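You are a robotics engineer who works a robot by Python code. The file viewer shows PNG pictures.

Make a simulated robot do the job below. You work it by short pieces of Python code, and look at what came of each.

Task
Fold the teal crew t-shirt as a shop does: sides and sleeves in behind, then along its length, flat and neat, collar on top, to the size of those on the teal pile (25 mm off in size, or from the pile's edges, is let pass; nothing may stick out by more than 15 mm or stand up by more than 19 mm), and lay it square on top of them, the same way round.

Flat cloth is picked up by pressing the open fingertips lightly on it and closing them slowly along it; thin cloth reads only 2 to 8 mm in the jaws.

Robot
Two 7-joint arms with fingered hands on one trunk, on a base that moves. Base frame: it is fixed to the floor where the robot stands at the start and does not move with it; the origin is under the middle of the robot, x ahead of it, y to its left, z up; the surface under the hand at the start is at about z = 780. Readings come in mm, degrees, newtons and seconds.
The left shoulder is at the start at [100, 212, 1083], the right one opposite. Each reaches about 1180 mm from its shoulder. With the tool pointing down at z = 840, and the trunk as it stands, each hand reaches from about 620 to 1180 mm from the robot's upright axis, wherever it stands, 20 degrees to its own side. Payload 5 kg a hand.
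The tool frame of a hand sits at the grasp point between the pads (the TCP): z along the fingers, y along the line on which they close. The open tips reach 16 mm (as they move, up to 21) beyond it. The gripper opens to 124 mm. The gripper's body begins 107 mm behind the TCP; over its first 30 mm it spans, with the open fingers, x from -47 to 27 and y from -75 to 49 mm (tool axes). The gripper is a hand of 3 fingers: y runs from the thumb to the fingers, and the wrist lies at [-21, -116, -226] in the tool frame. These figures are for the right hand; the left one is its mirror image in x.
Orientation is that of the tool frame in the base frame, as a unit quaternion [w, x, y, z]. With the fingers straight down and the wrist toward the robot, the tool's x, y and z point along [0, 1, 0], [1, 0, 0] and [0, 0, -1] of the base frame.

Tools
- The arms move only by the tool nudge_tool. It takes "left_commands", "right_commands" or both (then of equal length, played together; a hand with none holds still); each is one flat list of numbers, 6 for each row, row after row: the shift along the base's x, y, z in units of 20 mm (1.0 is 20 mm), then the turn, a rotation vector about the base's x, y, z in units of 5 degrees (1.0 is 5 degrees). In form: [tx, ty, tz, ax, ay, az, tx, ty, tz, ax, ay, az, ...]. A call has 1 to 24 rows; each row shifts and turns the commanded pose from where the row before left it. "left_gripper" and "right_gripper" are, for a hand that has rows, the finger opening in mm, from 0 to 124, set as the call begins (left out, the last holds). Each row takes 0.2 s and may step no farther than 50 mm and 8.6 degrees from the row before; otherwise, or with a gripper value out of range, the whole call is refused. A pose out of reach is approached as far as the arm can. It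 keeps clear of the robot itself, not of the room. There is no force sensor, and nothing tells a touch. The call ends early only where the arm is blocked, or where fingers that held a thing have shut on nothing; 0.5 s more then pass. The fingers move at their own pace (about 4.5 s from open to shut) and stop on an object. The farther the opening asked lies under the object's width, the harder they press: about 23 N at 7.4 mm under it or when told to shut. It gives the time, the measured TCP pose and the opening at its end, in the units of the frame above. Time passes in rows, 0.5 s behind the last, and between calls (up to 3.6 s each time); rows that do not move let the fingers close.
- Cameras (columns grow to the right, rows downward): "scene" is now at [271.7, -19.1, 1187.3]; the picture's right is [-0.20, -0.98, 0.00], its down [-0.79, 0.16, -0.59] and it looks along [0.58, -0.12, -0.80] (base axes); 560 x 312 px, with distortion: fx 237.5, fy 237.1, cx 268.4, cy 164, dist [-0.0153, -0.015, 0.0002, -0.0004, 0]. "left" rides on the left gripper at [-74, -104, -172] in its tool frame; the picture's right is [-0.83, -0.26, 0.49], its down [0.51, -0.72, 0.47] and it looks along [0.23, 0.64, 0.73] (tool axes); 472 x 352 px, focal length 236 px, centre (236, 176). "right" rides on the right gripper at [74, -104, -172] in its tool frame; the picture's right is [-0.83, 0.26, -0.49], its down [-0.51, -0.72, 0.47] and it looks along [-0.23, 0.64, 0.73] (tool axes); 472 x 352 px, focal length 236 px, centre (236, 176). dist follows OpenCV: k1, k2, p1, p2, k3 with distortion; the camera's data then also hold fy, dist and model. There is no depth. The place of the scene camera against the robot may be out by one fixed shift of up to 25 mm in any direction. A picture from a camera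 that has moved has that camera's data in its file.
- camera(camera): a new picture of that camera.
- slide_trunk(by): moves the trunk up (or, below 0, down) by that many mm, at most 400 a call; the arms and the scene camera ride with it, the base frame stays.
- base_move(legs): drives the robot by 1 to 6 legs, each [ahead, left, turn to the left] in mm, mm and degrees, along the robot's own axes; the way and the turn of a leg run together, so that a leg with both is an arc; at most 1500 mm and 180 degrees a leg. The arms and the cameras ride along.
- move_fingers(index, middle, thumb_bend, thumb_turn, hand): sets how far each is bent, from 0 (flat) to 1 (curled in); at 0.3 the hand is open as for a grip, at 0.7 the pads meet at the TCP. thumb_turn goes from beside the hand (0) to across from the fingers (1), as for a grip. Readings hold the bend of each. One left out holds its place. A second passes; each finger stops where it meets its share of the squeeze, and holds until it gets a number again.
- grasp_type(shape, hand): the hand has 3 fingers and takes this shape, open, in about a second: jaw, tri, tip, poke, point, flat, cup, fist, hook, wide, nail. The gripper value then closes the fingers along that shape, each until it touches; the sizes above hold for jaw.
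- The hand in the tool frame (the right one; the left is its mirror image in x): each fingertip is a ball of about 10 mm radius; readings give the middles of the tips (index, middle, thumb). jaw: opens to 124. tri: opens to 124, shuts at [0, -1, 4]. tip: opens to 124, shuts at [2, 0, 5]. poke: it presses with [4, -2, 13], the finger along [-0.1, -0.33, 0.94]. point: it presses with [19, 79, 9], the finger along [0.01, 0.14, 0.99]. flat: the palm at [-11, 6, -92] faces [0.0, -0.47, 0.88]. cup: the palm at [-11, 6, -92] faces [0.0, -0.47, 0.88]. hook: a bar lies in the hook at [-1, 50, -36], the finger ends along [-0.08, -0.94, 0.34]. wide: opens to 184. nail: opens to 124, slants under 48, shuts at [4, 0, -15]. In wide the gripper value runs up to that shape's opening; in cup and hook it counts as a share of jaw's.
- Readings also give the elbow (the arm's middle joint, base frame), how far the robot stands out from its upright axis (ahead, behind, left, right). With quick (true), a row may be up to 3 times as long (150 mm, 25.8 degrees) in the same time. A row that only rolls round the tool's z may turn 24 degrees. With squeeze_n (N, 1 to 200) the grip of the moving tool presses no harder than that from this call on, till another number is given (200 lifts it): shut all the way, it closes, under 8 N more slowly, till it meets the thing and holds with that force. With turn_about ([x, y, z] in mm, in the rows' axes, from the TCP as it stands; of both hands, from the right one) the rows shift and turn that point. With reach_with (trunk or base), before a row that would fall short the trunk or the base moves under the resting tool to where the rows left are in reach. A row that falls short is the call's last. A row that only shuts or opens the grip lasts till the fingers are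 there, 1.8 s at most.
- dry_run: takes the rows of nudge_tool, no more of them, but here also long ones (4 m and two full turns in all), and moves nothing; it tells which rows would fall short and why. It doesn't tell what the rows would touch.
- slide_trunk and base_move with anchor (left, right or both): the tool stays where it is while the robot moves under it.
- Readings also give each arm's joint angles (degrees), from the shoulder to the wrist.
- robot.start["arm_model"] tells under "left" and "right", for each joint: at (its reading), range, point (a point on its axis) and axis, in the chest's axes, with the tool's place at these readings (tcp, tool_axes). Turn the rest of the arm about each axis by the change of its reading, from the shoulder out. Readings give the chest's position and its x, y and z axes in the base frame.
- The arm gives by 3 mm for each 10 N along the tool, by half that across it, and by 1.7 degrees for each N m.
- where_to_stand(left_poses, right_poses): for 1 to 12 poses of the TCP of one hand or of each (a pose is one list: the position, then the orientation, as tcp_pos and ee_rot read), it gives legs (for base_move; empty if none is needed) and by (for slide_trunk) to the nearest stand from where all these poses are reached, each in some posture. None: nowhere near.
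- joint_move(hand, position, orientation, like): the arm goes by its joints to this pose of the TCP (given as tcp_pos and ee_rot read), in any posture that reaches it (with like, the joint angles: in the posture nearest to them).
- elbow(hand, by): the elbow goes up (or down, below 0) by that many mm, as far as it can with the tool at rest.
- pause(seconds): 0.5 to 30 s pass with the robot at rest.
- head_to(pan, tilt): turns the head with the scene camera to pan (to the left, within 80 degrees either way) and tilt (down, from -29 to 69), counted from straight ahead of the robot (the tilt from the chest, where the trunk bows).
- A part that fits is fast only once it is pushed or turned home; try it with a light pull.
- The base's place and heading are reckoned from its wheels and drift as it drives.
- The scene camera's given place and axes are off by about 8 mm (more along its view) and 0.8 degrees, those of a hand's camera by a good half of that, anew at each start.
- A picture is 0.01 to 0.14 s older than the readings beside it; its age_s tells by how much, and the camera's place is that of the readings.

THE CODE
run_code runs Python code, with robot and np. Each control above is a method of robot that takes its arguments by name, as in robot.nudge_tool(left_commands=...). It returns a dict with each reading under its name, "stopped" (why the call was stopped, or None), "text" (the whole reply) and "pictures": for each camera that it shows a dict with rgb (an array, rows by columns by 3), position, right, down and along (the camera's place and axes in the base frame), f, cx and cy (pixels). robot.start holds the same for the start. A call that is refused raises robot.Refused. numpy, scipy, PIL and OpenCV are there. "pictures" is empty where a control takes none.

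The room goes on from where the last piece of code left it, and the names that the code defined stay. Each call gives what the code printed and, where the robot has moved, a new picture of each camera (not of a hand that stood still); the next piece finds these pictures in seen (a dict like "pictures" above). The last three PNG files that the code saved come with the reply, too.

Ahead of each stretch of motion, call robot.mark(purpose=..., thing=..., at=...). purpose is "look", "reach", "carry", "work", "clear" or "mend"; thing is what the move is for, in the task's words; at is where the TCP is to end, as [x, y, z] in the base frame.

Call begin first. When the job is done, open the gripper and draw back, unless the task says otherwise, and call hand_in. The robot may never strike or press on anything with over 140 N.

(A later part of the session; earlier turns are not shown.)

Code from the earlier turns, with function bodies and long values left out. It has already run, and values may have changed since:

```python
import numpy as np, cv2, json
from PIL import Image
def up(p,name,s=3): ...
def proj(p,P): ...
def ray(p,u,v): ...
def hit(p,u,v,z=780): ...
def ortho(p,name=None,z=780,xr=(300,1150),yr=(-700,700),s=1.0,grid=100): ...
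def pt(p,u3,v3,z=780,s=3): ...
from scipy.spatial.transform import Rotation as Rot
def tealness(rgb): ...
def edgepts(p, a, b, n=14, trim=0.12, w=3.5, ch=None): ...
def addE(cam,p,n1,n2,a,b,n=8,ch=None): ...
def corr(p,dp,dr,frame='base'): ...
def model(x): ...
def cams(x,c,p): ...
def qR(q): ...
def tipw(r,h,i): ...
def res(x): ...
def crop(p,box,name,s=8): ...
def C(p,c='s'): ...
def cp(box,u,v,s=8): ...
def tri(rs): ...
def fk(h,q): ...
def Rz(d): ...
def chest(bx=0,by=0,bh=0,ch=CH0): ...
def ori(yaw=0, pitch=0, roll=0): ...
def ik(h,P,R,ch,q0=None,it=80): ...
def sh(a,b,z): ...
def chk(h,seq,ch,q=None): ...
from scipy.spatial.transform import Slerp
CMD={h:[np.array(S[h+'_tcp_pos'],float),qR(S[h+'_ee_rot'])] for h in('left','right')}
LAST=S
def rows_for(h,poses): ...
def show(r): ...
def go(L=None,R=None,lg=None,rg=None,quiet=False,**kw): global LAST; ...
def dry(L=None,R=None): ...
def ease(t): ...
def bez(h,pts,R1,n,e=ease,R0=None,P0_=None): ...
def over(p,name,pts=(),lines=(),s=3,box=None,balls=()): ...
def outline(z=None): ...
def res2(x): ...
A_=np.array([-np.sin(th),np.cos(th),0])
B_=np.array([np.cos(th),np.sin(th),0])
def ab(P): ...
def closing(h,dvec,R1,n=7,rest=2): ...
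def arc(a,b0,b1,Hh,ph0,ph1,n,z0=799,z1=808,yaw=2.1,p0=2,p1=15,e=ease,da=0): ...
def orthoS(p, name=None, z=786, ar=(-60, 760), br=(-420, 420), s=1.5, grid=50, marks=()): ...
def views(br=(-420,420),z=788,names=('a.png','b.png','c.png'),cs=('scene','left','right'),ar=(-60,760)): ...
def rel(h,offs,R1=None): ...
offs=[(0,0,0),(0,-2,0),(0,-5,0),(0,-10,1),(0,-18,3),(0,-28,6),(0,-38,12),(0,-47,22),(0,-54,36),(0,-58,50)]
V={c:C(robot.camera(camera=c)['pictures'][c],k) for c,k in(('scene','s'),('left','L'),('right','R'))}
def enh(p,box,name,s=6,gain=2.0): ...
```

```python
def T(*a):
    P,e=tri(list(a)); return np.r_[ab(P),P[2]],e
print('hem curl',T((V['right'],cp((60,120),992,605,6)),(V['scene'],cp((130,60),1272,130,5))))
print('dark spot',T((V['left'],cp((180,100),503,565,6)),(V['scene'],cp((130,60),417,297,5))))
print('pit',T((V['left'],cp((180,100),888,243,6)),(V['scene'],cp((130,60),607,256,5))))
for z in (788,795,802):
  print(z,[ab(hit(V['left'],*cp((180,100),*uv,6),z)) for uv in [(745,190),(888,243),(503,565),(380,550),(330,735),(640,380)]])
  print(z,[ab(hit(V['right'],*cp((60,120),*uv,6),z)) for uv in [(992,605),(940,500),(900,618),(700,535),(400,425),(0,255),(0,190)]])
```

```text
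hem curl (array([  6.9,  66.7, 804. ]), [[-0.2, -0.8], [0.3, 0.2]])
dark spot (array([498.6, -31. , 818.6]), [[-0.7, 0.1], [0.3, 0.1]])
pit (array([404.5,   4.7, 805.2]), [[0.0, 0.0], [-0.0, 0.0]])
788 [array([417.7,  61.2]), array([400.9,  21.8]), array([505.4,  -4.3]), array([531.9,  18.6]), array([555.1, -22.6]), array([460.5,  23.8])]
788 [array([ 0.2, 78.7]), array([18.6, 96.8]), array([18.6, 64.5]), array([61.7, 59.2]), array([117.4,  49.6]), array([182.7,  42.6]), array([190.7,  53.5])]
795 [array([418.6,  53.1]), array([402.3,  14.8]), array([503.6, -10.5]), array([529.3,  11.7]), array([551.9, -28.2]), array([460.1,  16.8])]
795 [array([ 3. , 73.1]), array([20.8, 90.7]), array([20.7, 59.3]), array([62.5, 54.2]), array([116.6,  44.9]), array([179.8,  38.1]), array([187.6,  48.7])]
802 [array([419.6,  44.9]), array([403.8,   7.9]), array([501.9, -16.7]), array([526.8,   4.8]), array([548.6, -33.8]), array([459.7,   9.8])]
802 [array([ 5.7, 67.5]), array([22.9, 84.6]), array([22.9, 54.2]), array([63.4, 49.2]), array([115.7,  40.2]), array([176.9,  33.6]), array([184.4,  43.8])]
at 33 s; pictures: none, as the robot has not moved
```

```python
def tcp_for(h,P,R,which=(0,1)):
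    t=np.mean([LAST[h+'_fingertips'][i] for i in which],0); return np.array(P,float)+[0,0,10]-R@t
Rr=ori(2.1,-14)
sL=tcp_for('left',sh(528,62,791.5),Rr); sR=tcp_for('right',sh(25,112,791.5),Rr)
L=bez('left',[sL+[0,0,75],sL],Rr,9); R=bez('right',[sR+[0,0,70],sR],Rr,9)
print(dry(L,R))
robot.mark(purpose='mend',thing='curled hem corner and sleeve end of the teal t-shirt',at=sL.tolist())
r=go(L,R)
V=views(br=(-200,250))
```

```text
every row is in reach
left fingertips at the last pose, as now bent (base frame): [[833.0, 86.0, 802.0], [832.0, 110.0, 802.0], [787.0, 93.0, 816.0]]
right fingertips at the last pose, as now bent (base frame): [[900.0, -390.0, 802.0], [901.0, -414.0, 802.0], [855.0, -400.0, 814.0]]
left [811.4  93.6 813.2] dev [ 0.4 -0.2  0.6] rot [-0.2 -0.1 -0.1] w 27.6 tips [[-8.6, 23.1, 5.7], [14.0, 23.2, 5.5], [0.5, -23.8, 2.4]] tipz [792.1 792.3 806.6]
right [ 879.9 -399.   812.4] dev [ 0.5 -0.1  0.3] rot [-0.1 -0.2  0.1] w 25.5 tips [[7.8, 21.9, 4.7], [-16.2, 23.7, 5.7], [1.2, -23.0, 3.8]] tipz [792.6 791.2 804.2]
t 34.8 stopped None chest [83.6, 0.4, 1093.6] base [-0.9, -0.3, -0.2]
at 35 s; pictures: scene, right, left, a.png, b.png, c.png
```

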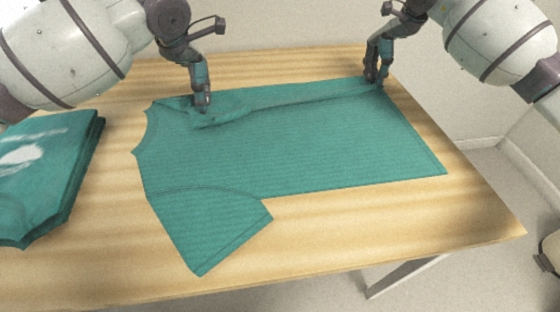

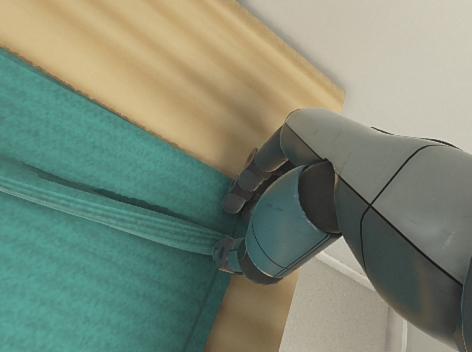

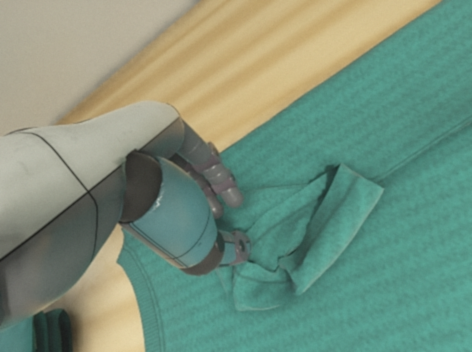

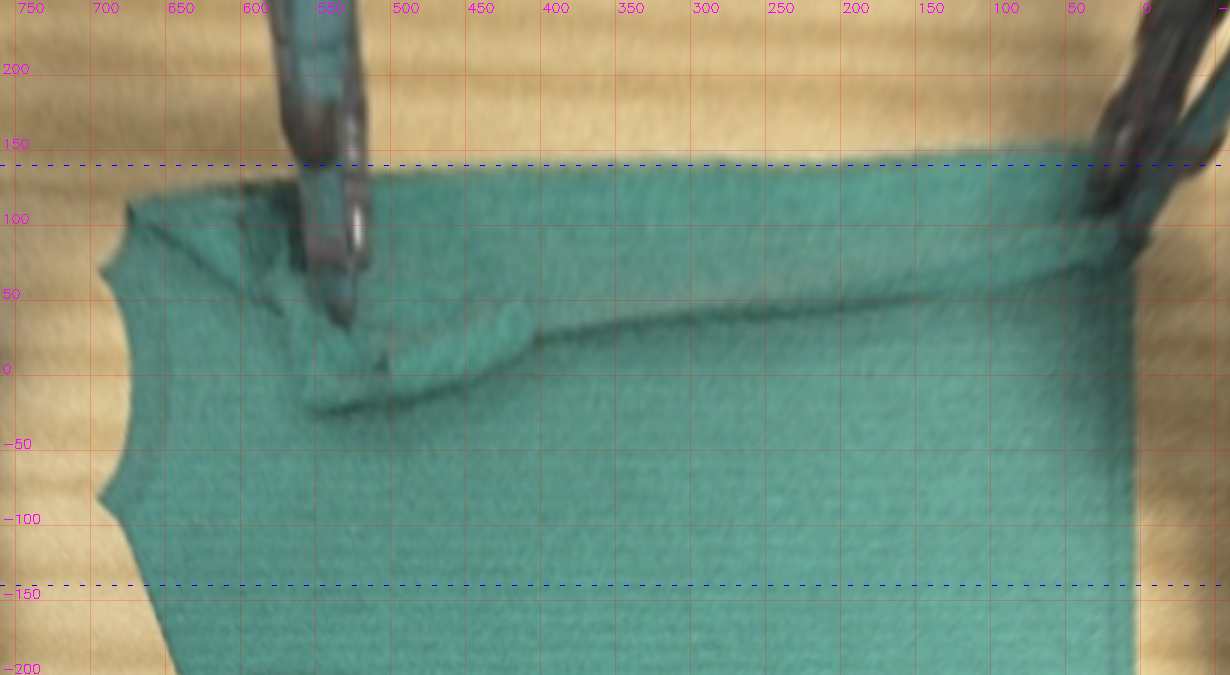

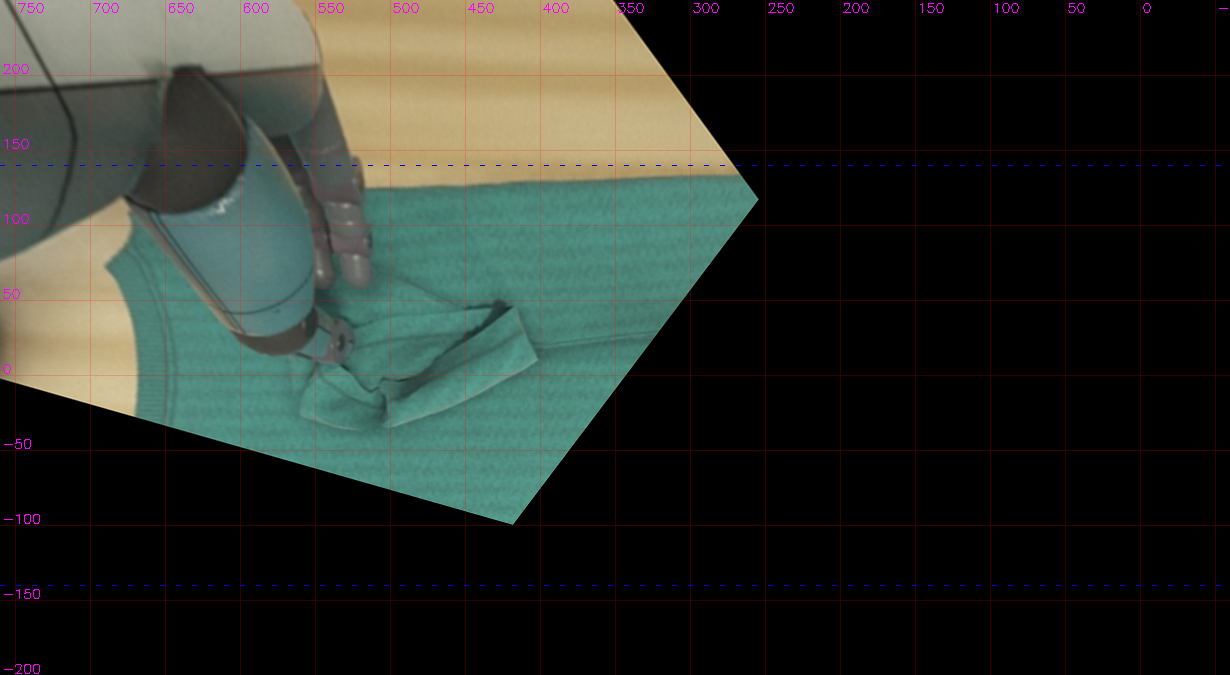

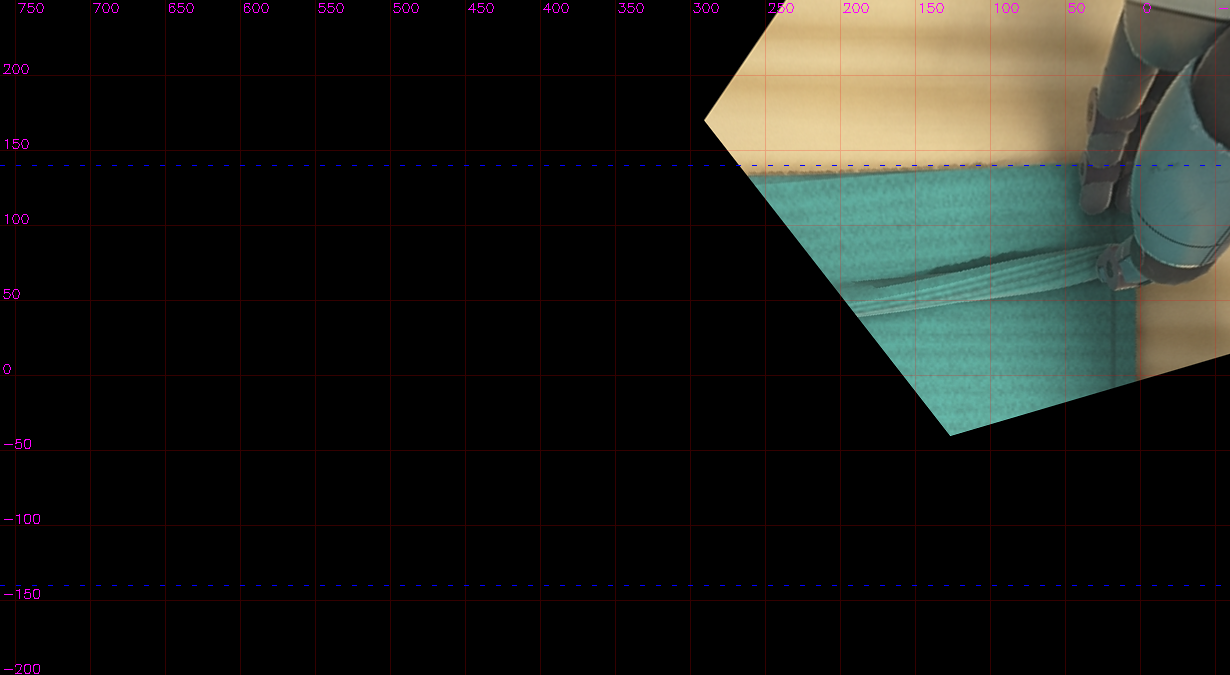

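```python
enh(V['left'],(200,140,400,330),'a.png',6,1.8); enh(V['right'],(0,120,260,300),'b.png',5,1.6)
```

```text
at 35 s; pictures: a.png, b.png
```

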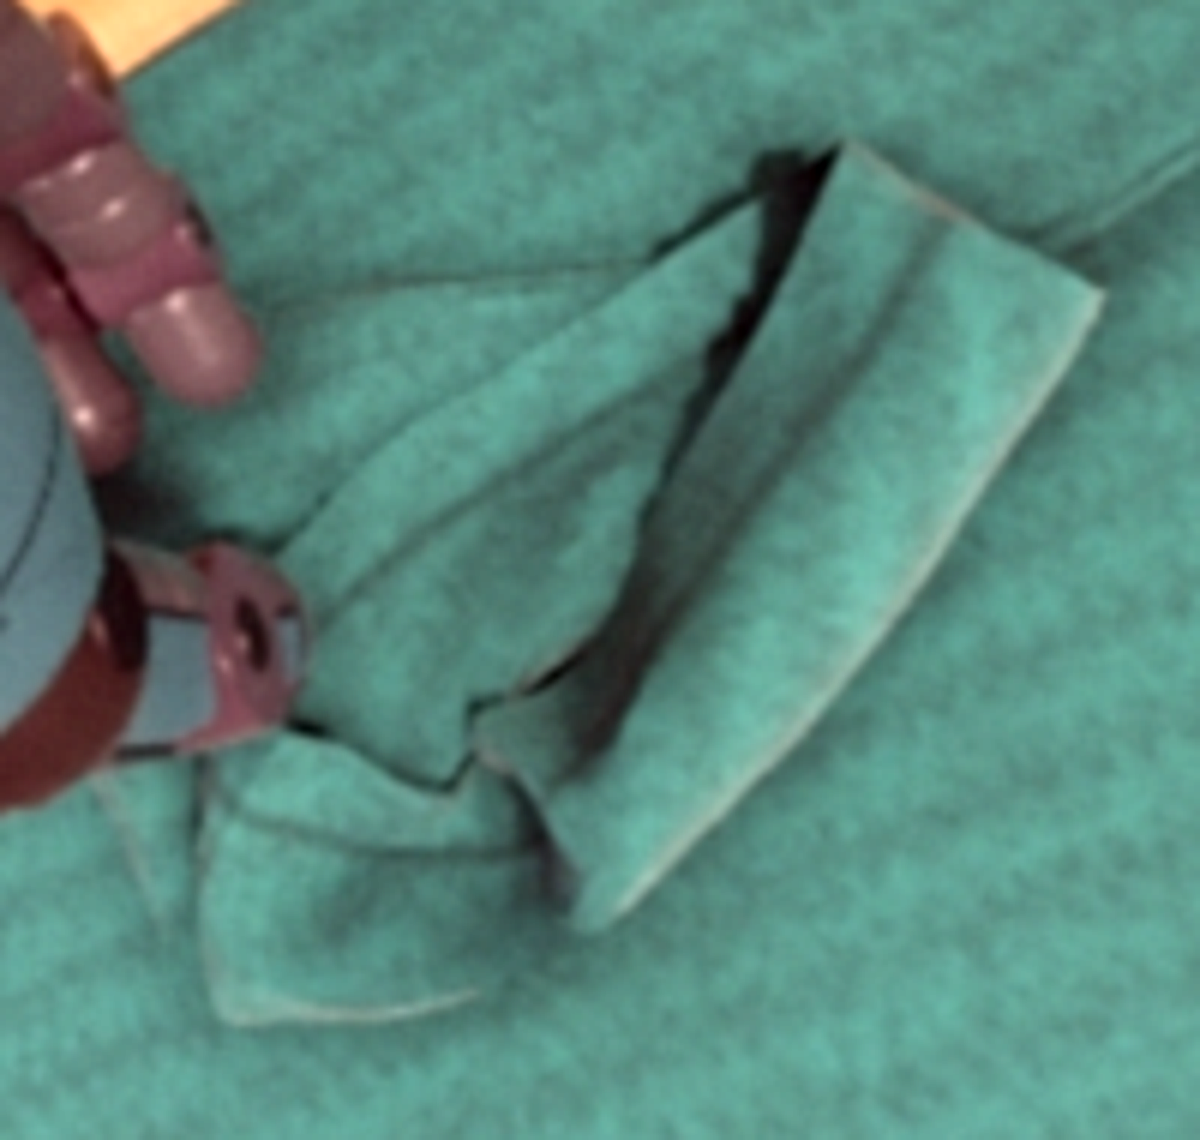

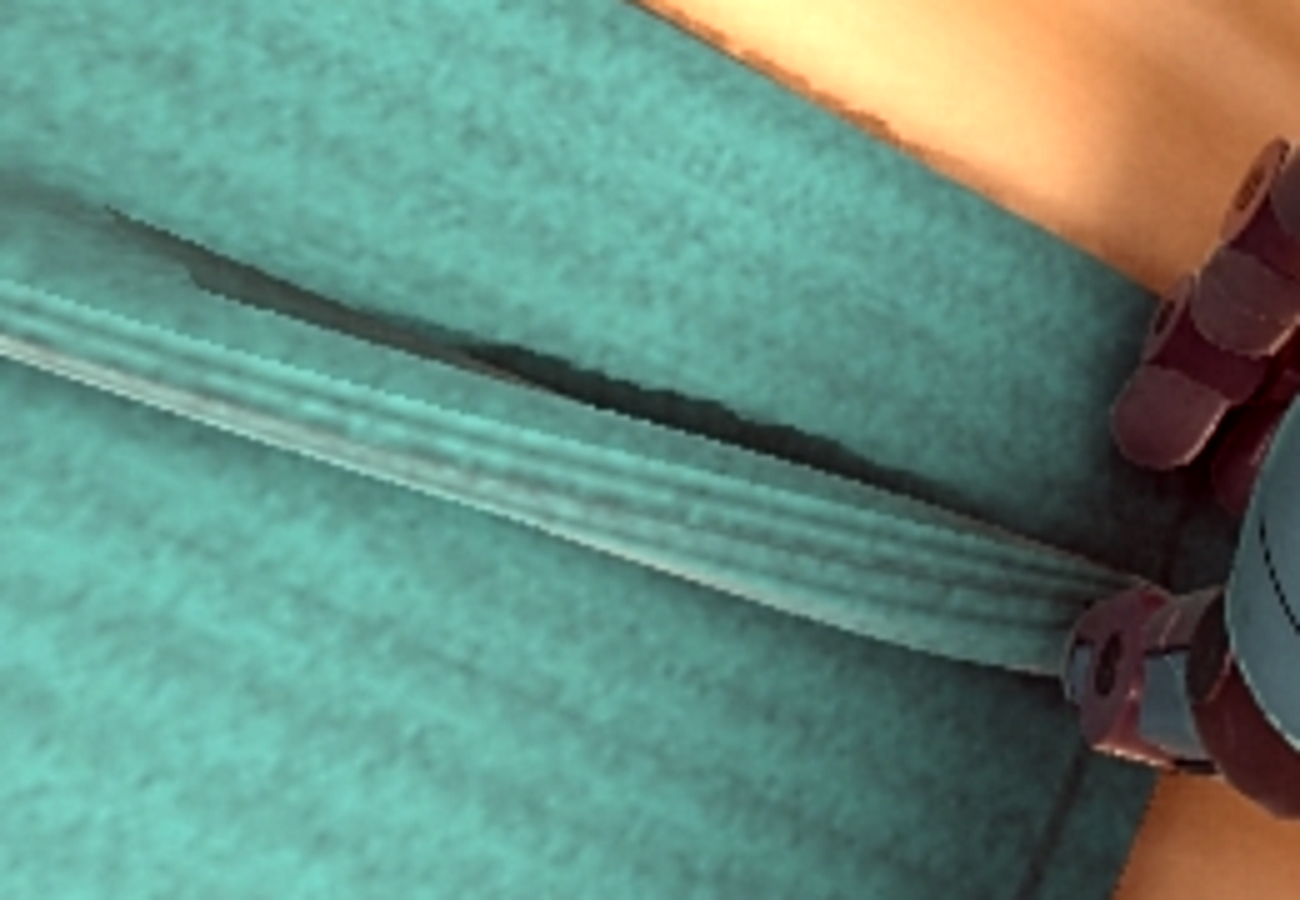

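```python
def line(h,d,n,R1=None,e=ease):
    return bez(h,[CMD[h][0]+np.array(d,float)],CMD[h][1] if R1 is None else R1,n,e)
r=go(line('left',-100*B_+4*A_+[0,0,-1],10),line('right',-95*B_+[0,0,-1],10))
V=views(br=(-200,250))
```

```text
left [711.1  93.2 812.3] dev [ 0.2 -0.9  0.7] rot [-0.3 -0.1 -0.1] w 27.7 tips [[-8.6, 23.1, 5.7], [14.0, 23.2, 5.5], [0.5, -23.8, 2.4]] tipz [791.3 791.3 805.7]
right [ 785.2 -402.8  811.4] dev [ 0.7 -0.4  0.3] rot [ 0.1 -0.2  0.1] w 25.5 tips [[7.8, 21.9, 4.7], [-16.2, 23.7, 5.7], [1.2, -23.0, 3.8]] tipz [791.6 790.2 803.2]
t 37.3 stopped None chest [83.8, 0.3, 1093.5] base [-0.9, -0.3, -0.2]
at 37 s; pictures: scene, right, left, a.png, b.png, c.png
```

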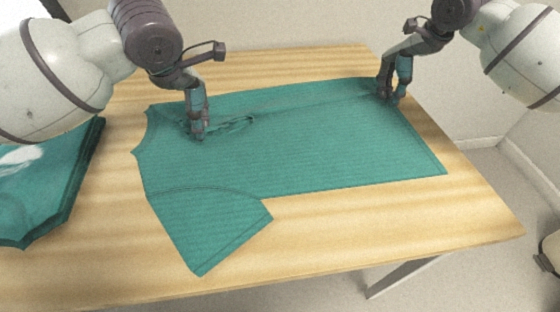

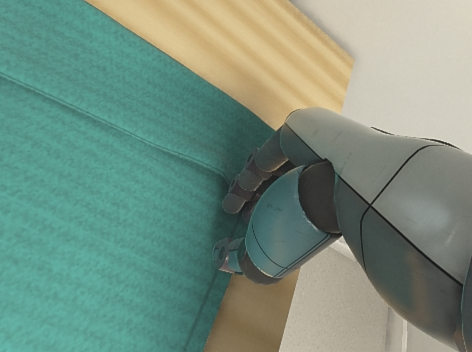

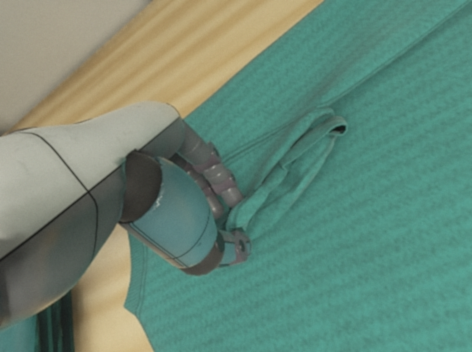

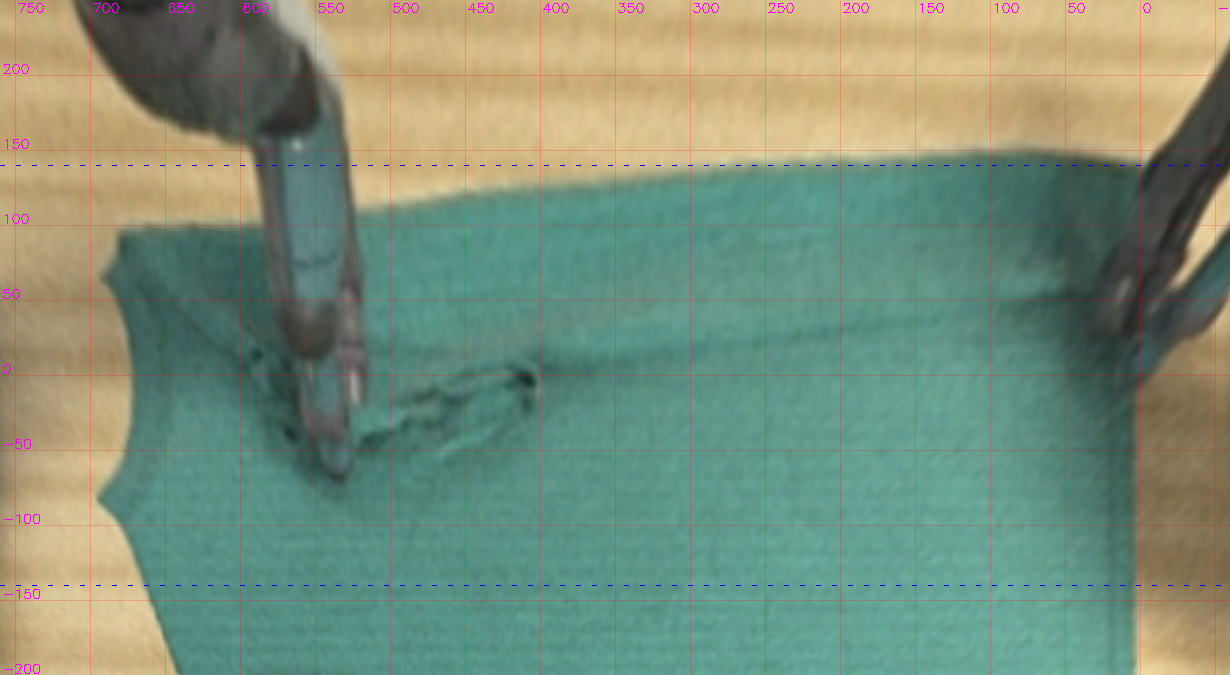

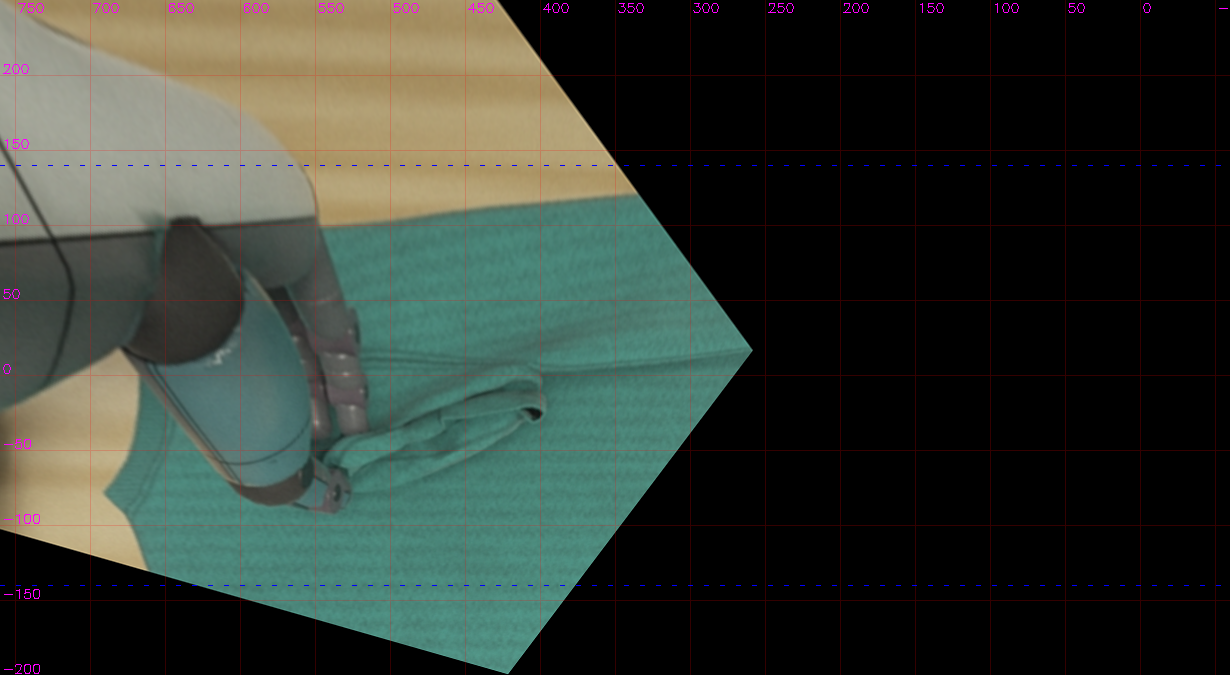

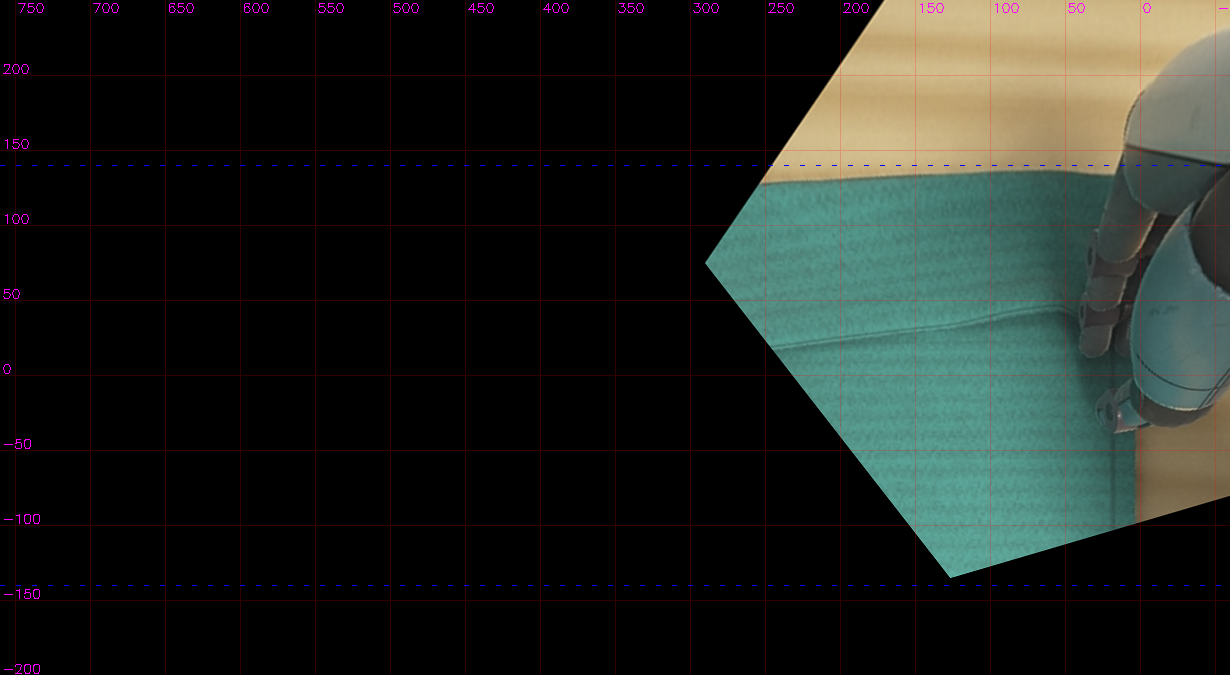

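```python
eL=sh(600,25,880); eR=sh(330,10,880)
L=bez('left',[CMD['left'][0]+12*B_+[0,0,60],eL],ori(2.1,-5),12); R=bez('right',[CMD['right'][0]+[0,0,90],eR],ori(2.1,-5),12)
print(dry(L,R))
robot.mark(purpose='mend',thing='rolled far sleeve of the teal t-shirt',at=eL.tolist())
r=go(L,R)
V=views(br=(-200,250))
```

```text
every row is in reach
left fingertips at the last pose, as now bent (base frame): [[815.0, 161.0, 874.0], [815.0, 184.0, 874.0], [769.0, 167.0, 880.0]]
right fingertips at the last pose, as now bent (base frame): [[809.0, -93.0, 873.0], [810.0, -117.0, 873.0], [763.0, -103.0, 878.0]]
left [792.5 168.5 880.6] dev [ 0.3 -0.6  0.6] rot [-0.   0.1 -0.2] w 27.7 tips [[-8.6, 23.1, 5.7], [14.0, 23.2, 5.5], [0.5, -23.8, 2.4]] tipz [862.9 863.1 870.3]
right [ 787.2 -101.6  880.2] dev [-0.  -0.3  0.2] rot [-0.4  0.2  0. ] w 25.5 tips [[7.8, 21.9, 4.7], [-16.2, 23.7, 5.7], [1.2, -23.0, 3.8]] tipz [863.5 862.5 868.5]
t 40.2 stopped None chest [83.7, -0.1, 1094.4] base [-0.9, -0.3, -0.2]
at 40 s; pictures: scene, right, left, a.png, b.png, c.png
```

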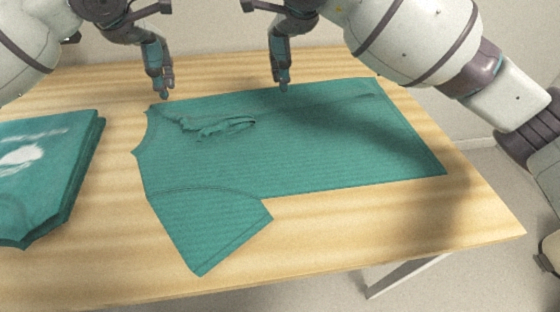

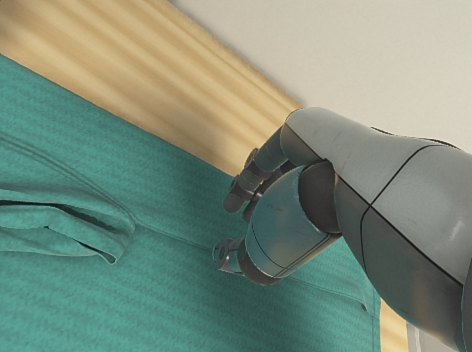

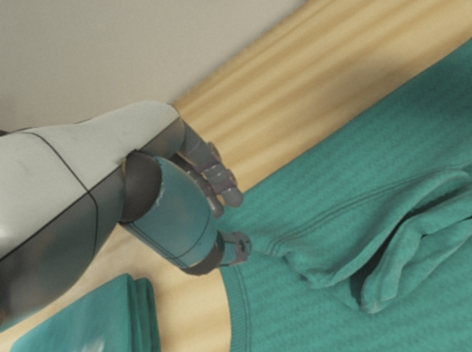

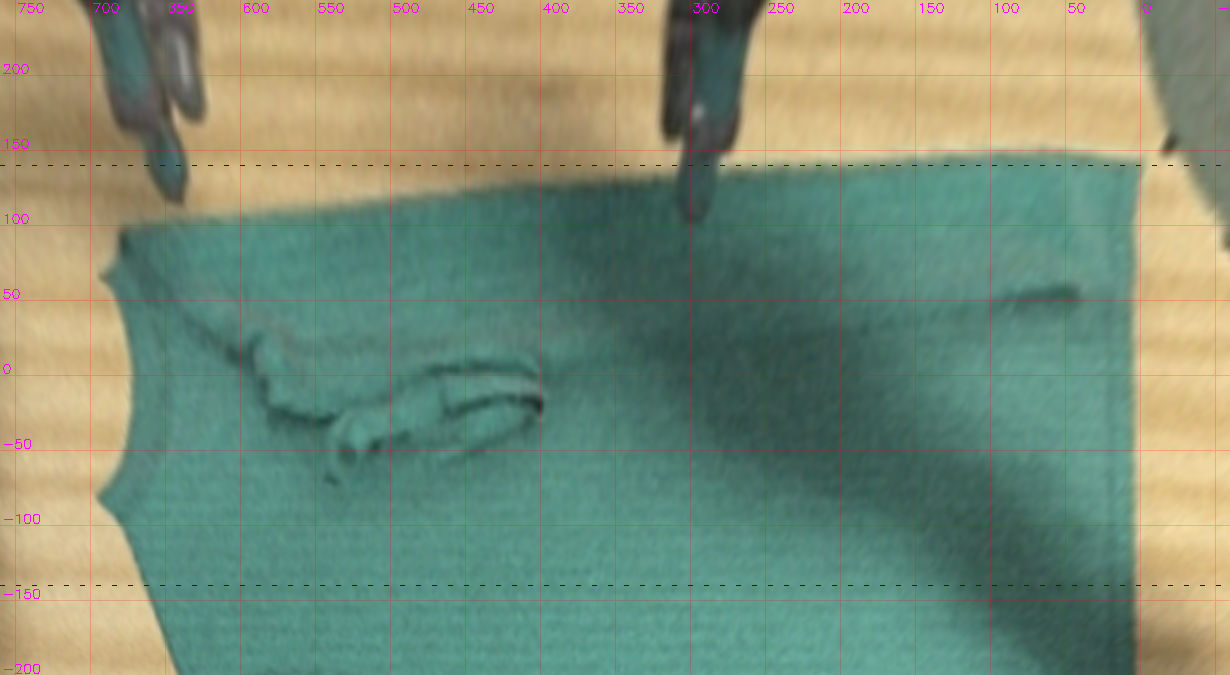

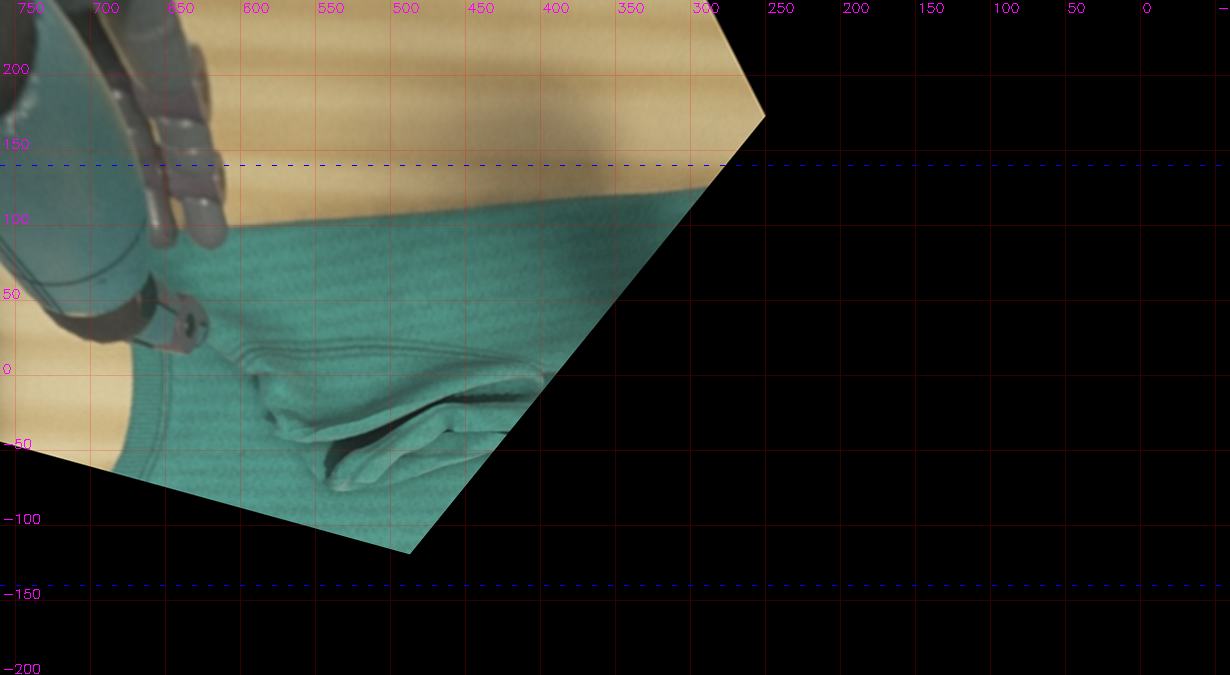

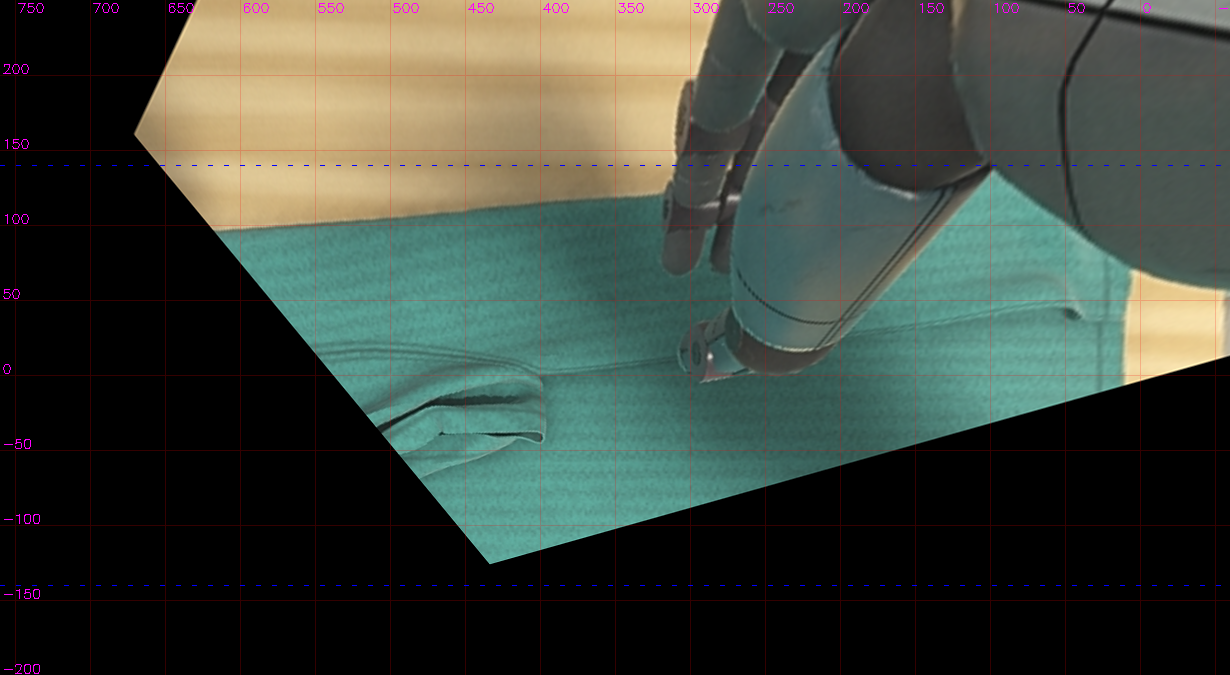

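```python
enh(V['left'],(252,150,472,330),'a.png',6,1.6); enh(V['right'],(0,160,160,290),'b.png',8,1.6); enh(V['scene'],(140,90,280,160),'c.png',10,1.6)
V3=dict(V)
```

```text
at 40 s; pictures: a.png, b.png, c.png
```

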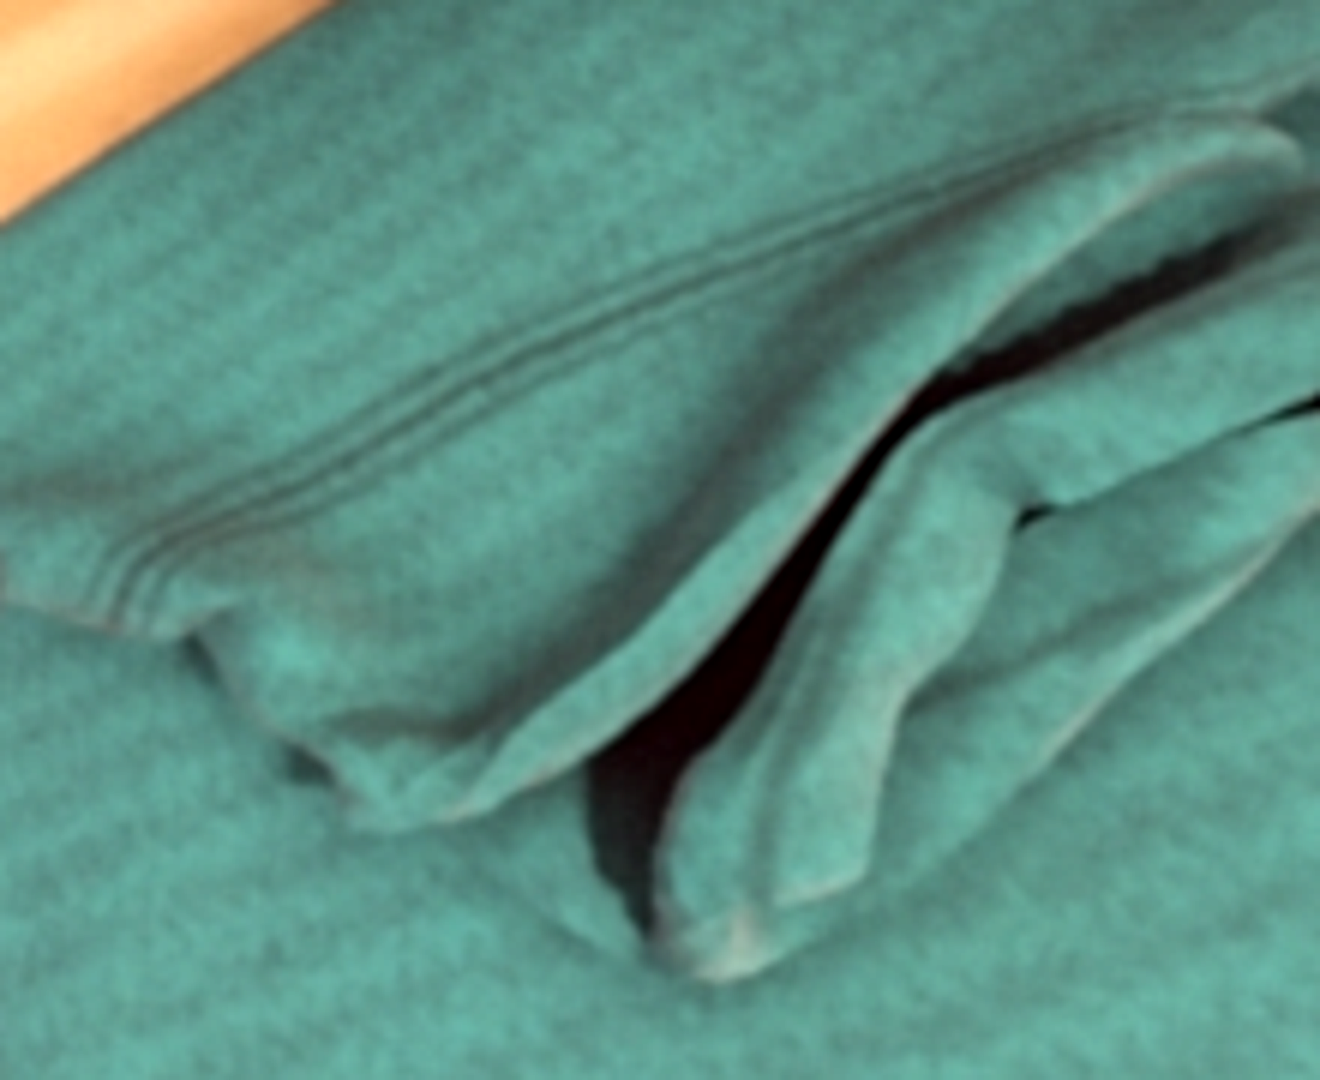

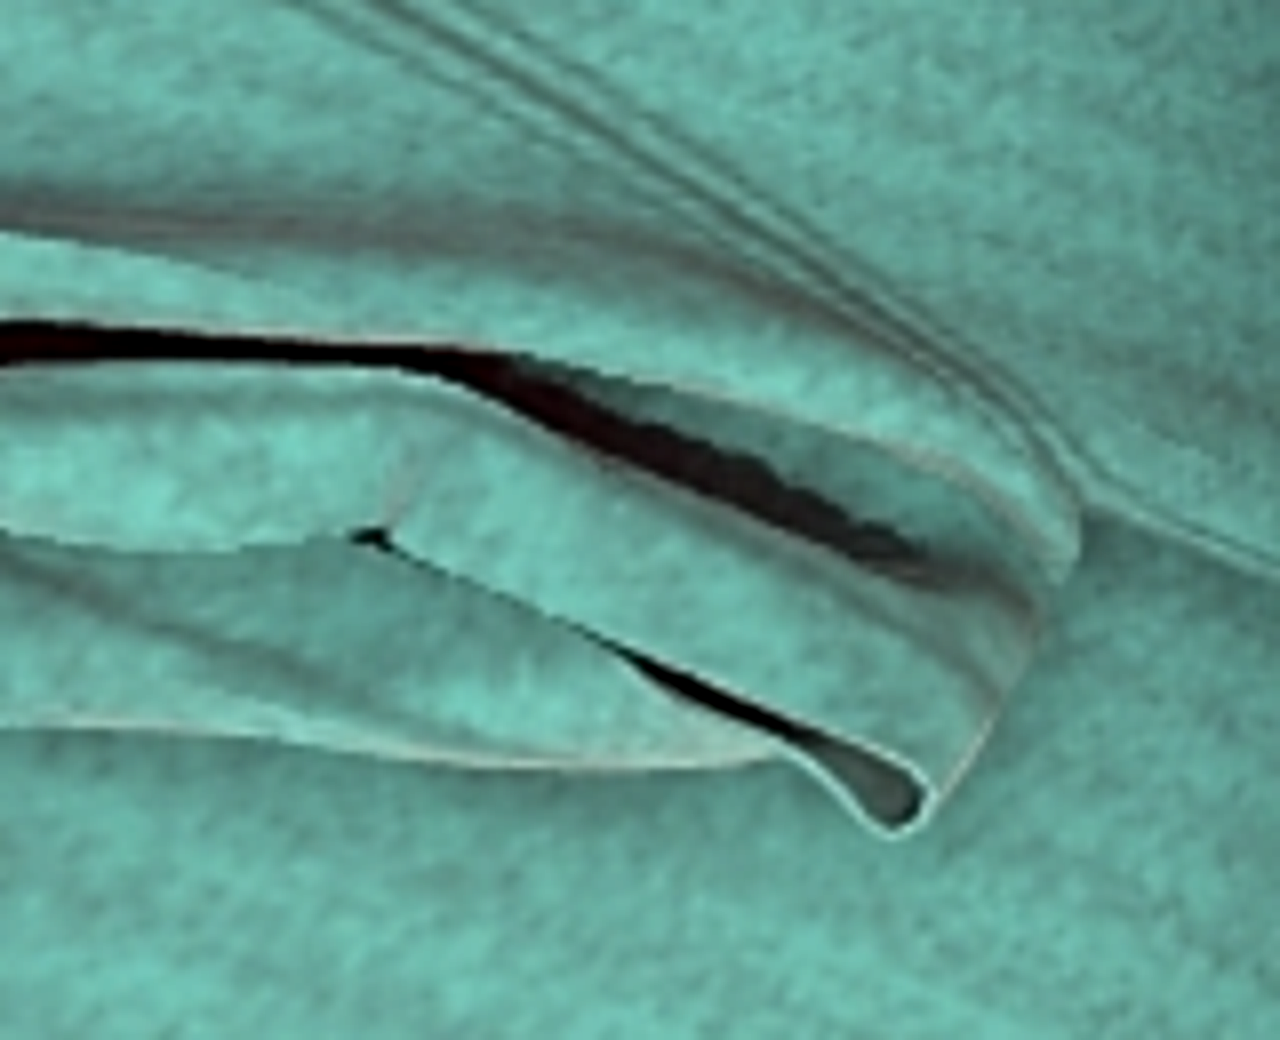

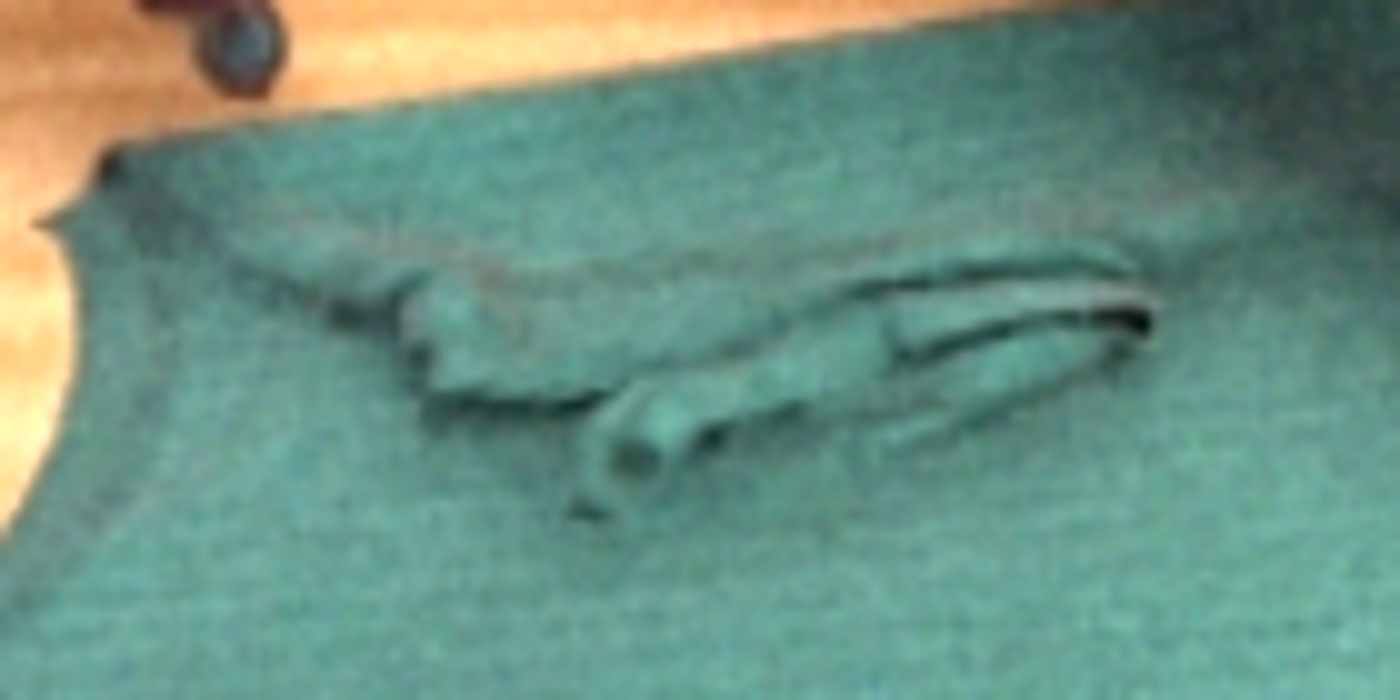

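```python
Lp=lambda u,v:(V3['left'],cp((252,150),u,v,6)); Rp=lambda u,v:(V3['right'],cp((0,160),u,v,8)); Sp=lambda u,v:(V3['scene'],cp((140,90),u,v,10))
print('kink',T(Lp(1022,518),Rp(383,537)),T(Lp(1022,518),Rp(383,537),Sp(900,355)))
print('gap kink',T(Lp(915,420),Rp(400,368)))
print('pit',T(Lp(1270,100),Rp(1085,500)))
print('corner',T(Rp(930,805),Sp(1152,310)), T(Rp(890,835),Sp(1140,340)))
print('tip',T(Lp(865,875),Sp(690,430)),T(Lp(865,875),Sp(725,425)))
print('curl end',T(Lp(650,945),Sp(585,515)))
for z in (790,800,810): print(z,[ab(hit(p,*uv,z)) for p,uv in [Lp(865,875),Lp(765,900),Lp(720,980),Lp(900,710),Rp(930,805),Rp(1000,700),Rp(1040,620)]])
for h in ('left','right'): print(np.r_[ab(V3[h]['position']),V3[h]['position'][2]])
```

```text
kink (array([463.9, -38.2, 792.8]), [[0.6, 0.9], [0.7, -0.8]]) (array([463.2, -38.5, 799.2]), [[2.9, -0.5], [0.2, -1.8], [-0.5, 0.5]])
gap kink (array([470.3, -23.4, 807.7]), [[1.3, 2.0], [1.6, -1.8]])
pit (array([401.3,  -1.5, 799.9]), [[0.9, 1.1], [0.7, -1.0]])
corner (array([398.6, -43.3, 811.1]), [[-0.8, -0.4], [0.3, -0.0]]) (array([401.4, -46.8, 805. ]), [[-1.6, -0.9], [0.7, -0.0]])
tip (array([511.2, -70.5, 811.6]), [[0.8, -0.6], [-0.3, 0.1]]) (array([507.2, -69.7, 810.3]), [[4.9, -3.5], [-2.0, 0.6]])
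curl end (array([541.5, -69.4, 787. ]), [[1.1, -0.8], [-0.5, 0.1]])
790 [array([510.7, -71.1]), array([524.7, -69.6]), array([536.2, -76.6]), array([493.5, -53.9]), array([397.7, -40.5]), array([397.2, -26.6]), array([398.2, -16. ])]
800 [array([511.3, -70.9]), array([524.7, -69.4]), array([535.8, -76.2]), array([494.7, -54.3]), array([397.7, -41.9]), array([397.2, -28.4]), array([398.2, -18.2])]
810 [array([511.9, -70.7]), array([524.8, -69.3]), array([535.4, -75.8]), array([495.9, -54.8]), array([397.8, -43.2]), array([397.3, -30.3]), array([398.3, -20.4])]
[ 526.   -65.6 1060.1]
[ 399.1  -75.7 1058.4]
at 40 s; pictures: none, as the robot has not moved
```

```python
g=sh(512,-66,813)
L=bez('left',[g+[0,0,75],g+[0,0,40],g],ori(2.1,1),11); R=bez('right',[sh(300,55,860)],ori(2.1,-5),11)
print(dry(L,R))
robot.mark(purpose='mend',thing='far sleeve tip of the teal t-shirt',at=g.tolist())
r=go(L,R,18,None)
p=robot.camera(camera='left')['pictures']['left']; enh(p,(170,140,370,320),'a.png',6,1.5)
```

```text
every row is in reach
left fingertips at the last pose, as now bent (base frame): [[728.0, 70.0, 809.0], [728.0, 93.0, 809.0], [681.0, 76.0, 810.0]]
right fingertips at the last pose, as now bent (base frame): [[855.0, -121.0, 853.0], [857.0, -145.0, 853.0], [809.0, -131.0, 858.0]]
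left [704.6  76.9 813. ] dev [ 0.  -0.9  0. ] rot [0.2 0.1 0. ] w 17.2 tips [[-7.7, 19.1, 5.2], [14.7, 18.9, 4.9], [-0.3, -19.9, 4.1]] tipz [798.1 798.5 798.6]
right [ 833.5 -129.6  859.5] dev [ 0.2 -0.  -0.5] rot [-0.2  0.2  0. ] w 25.5 tips [[7.8, 21.9, 4.7], [-16.2, 23.7, 5.7], [1.2, -23.0, 3.8]] tipz [842.8 841.7 847.8]
t 42.7 stopped None chest [83.9, 0.1, 1094.6] base [-0.9, -0.3, -0.2]
at 43 s; pictures: scene, right, left, a.png
```

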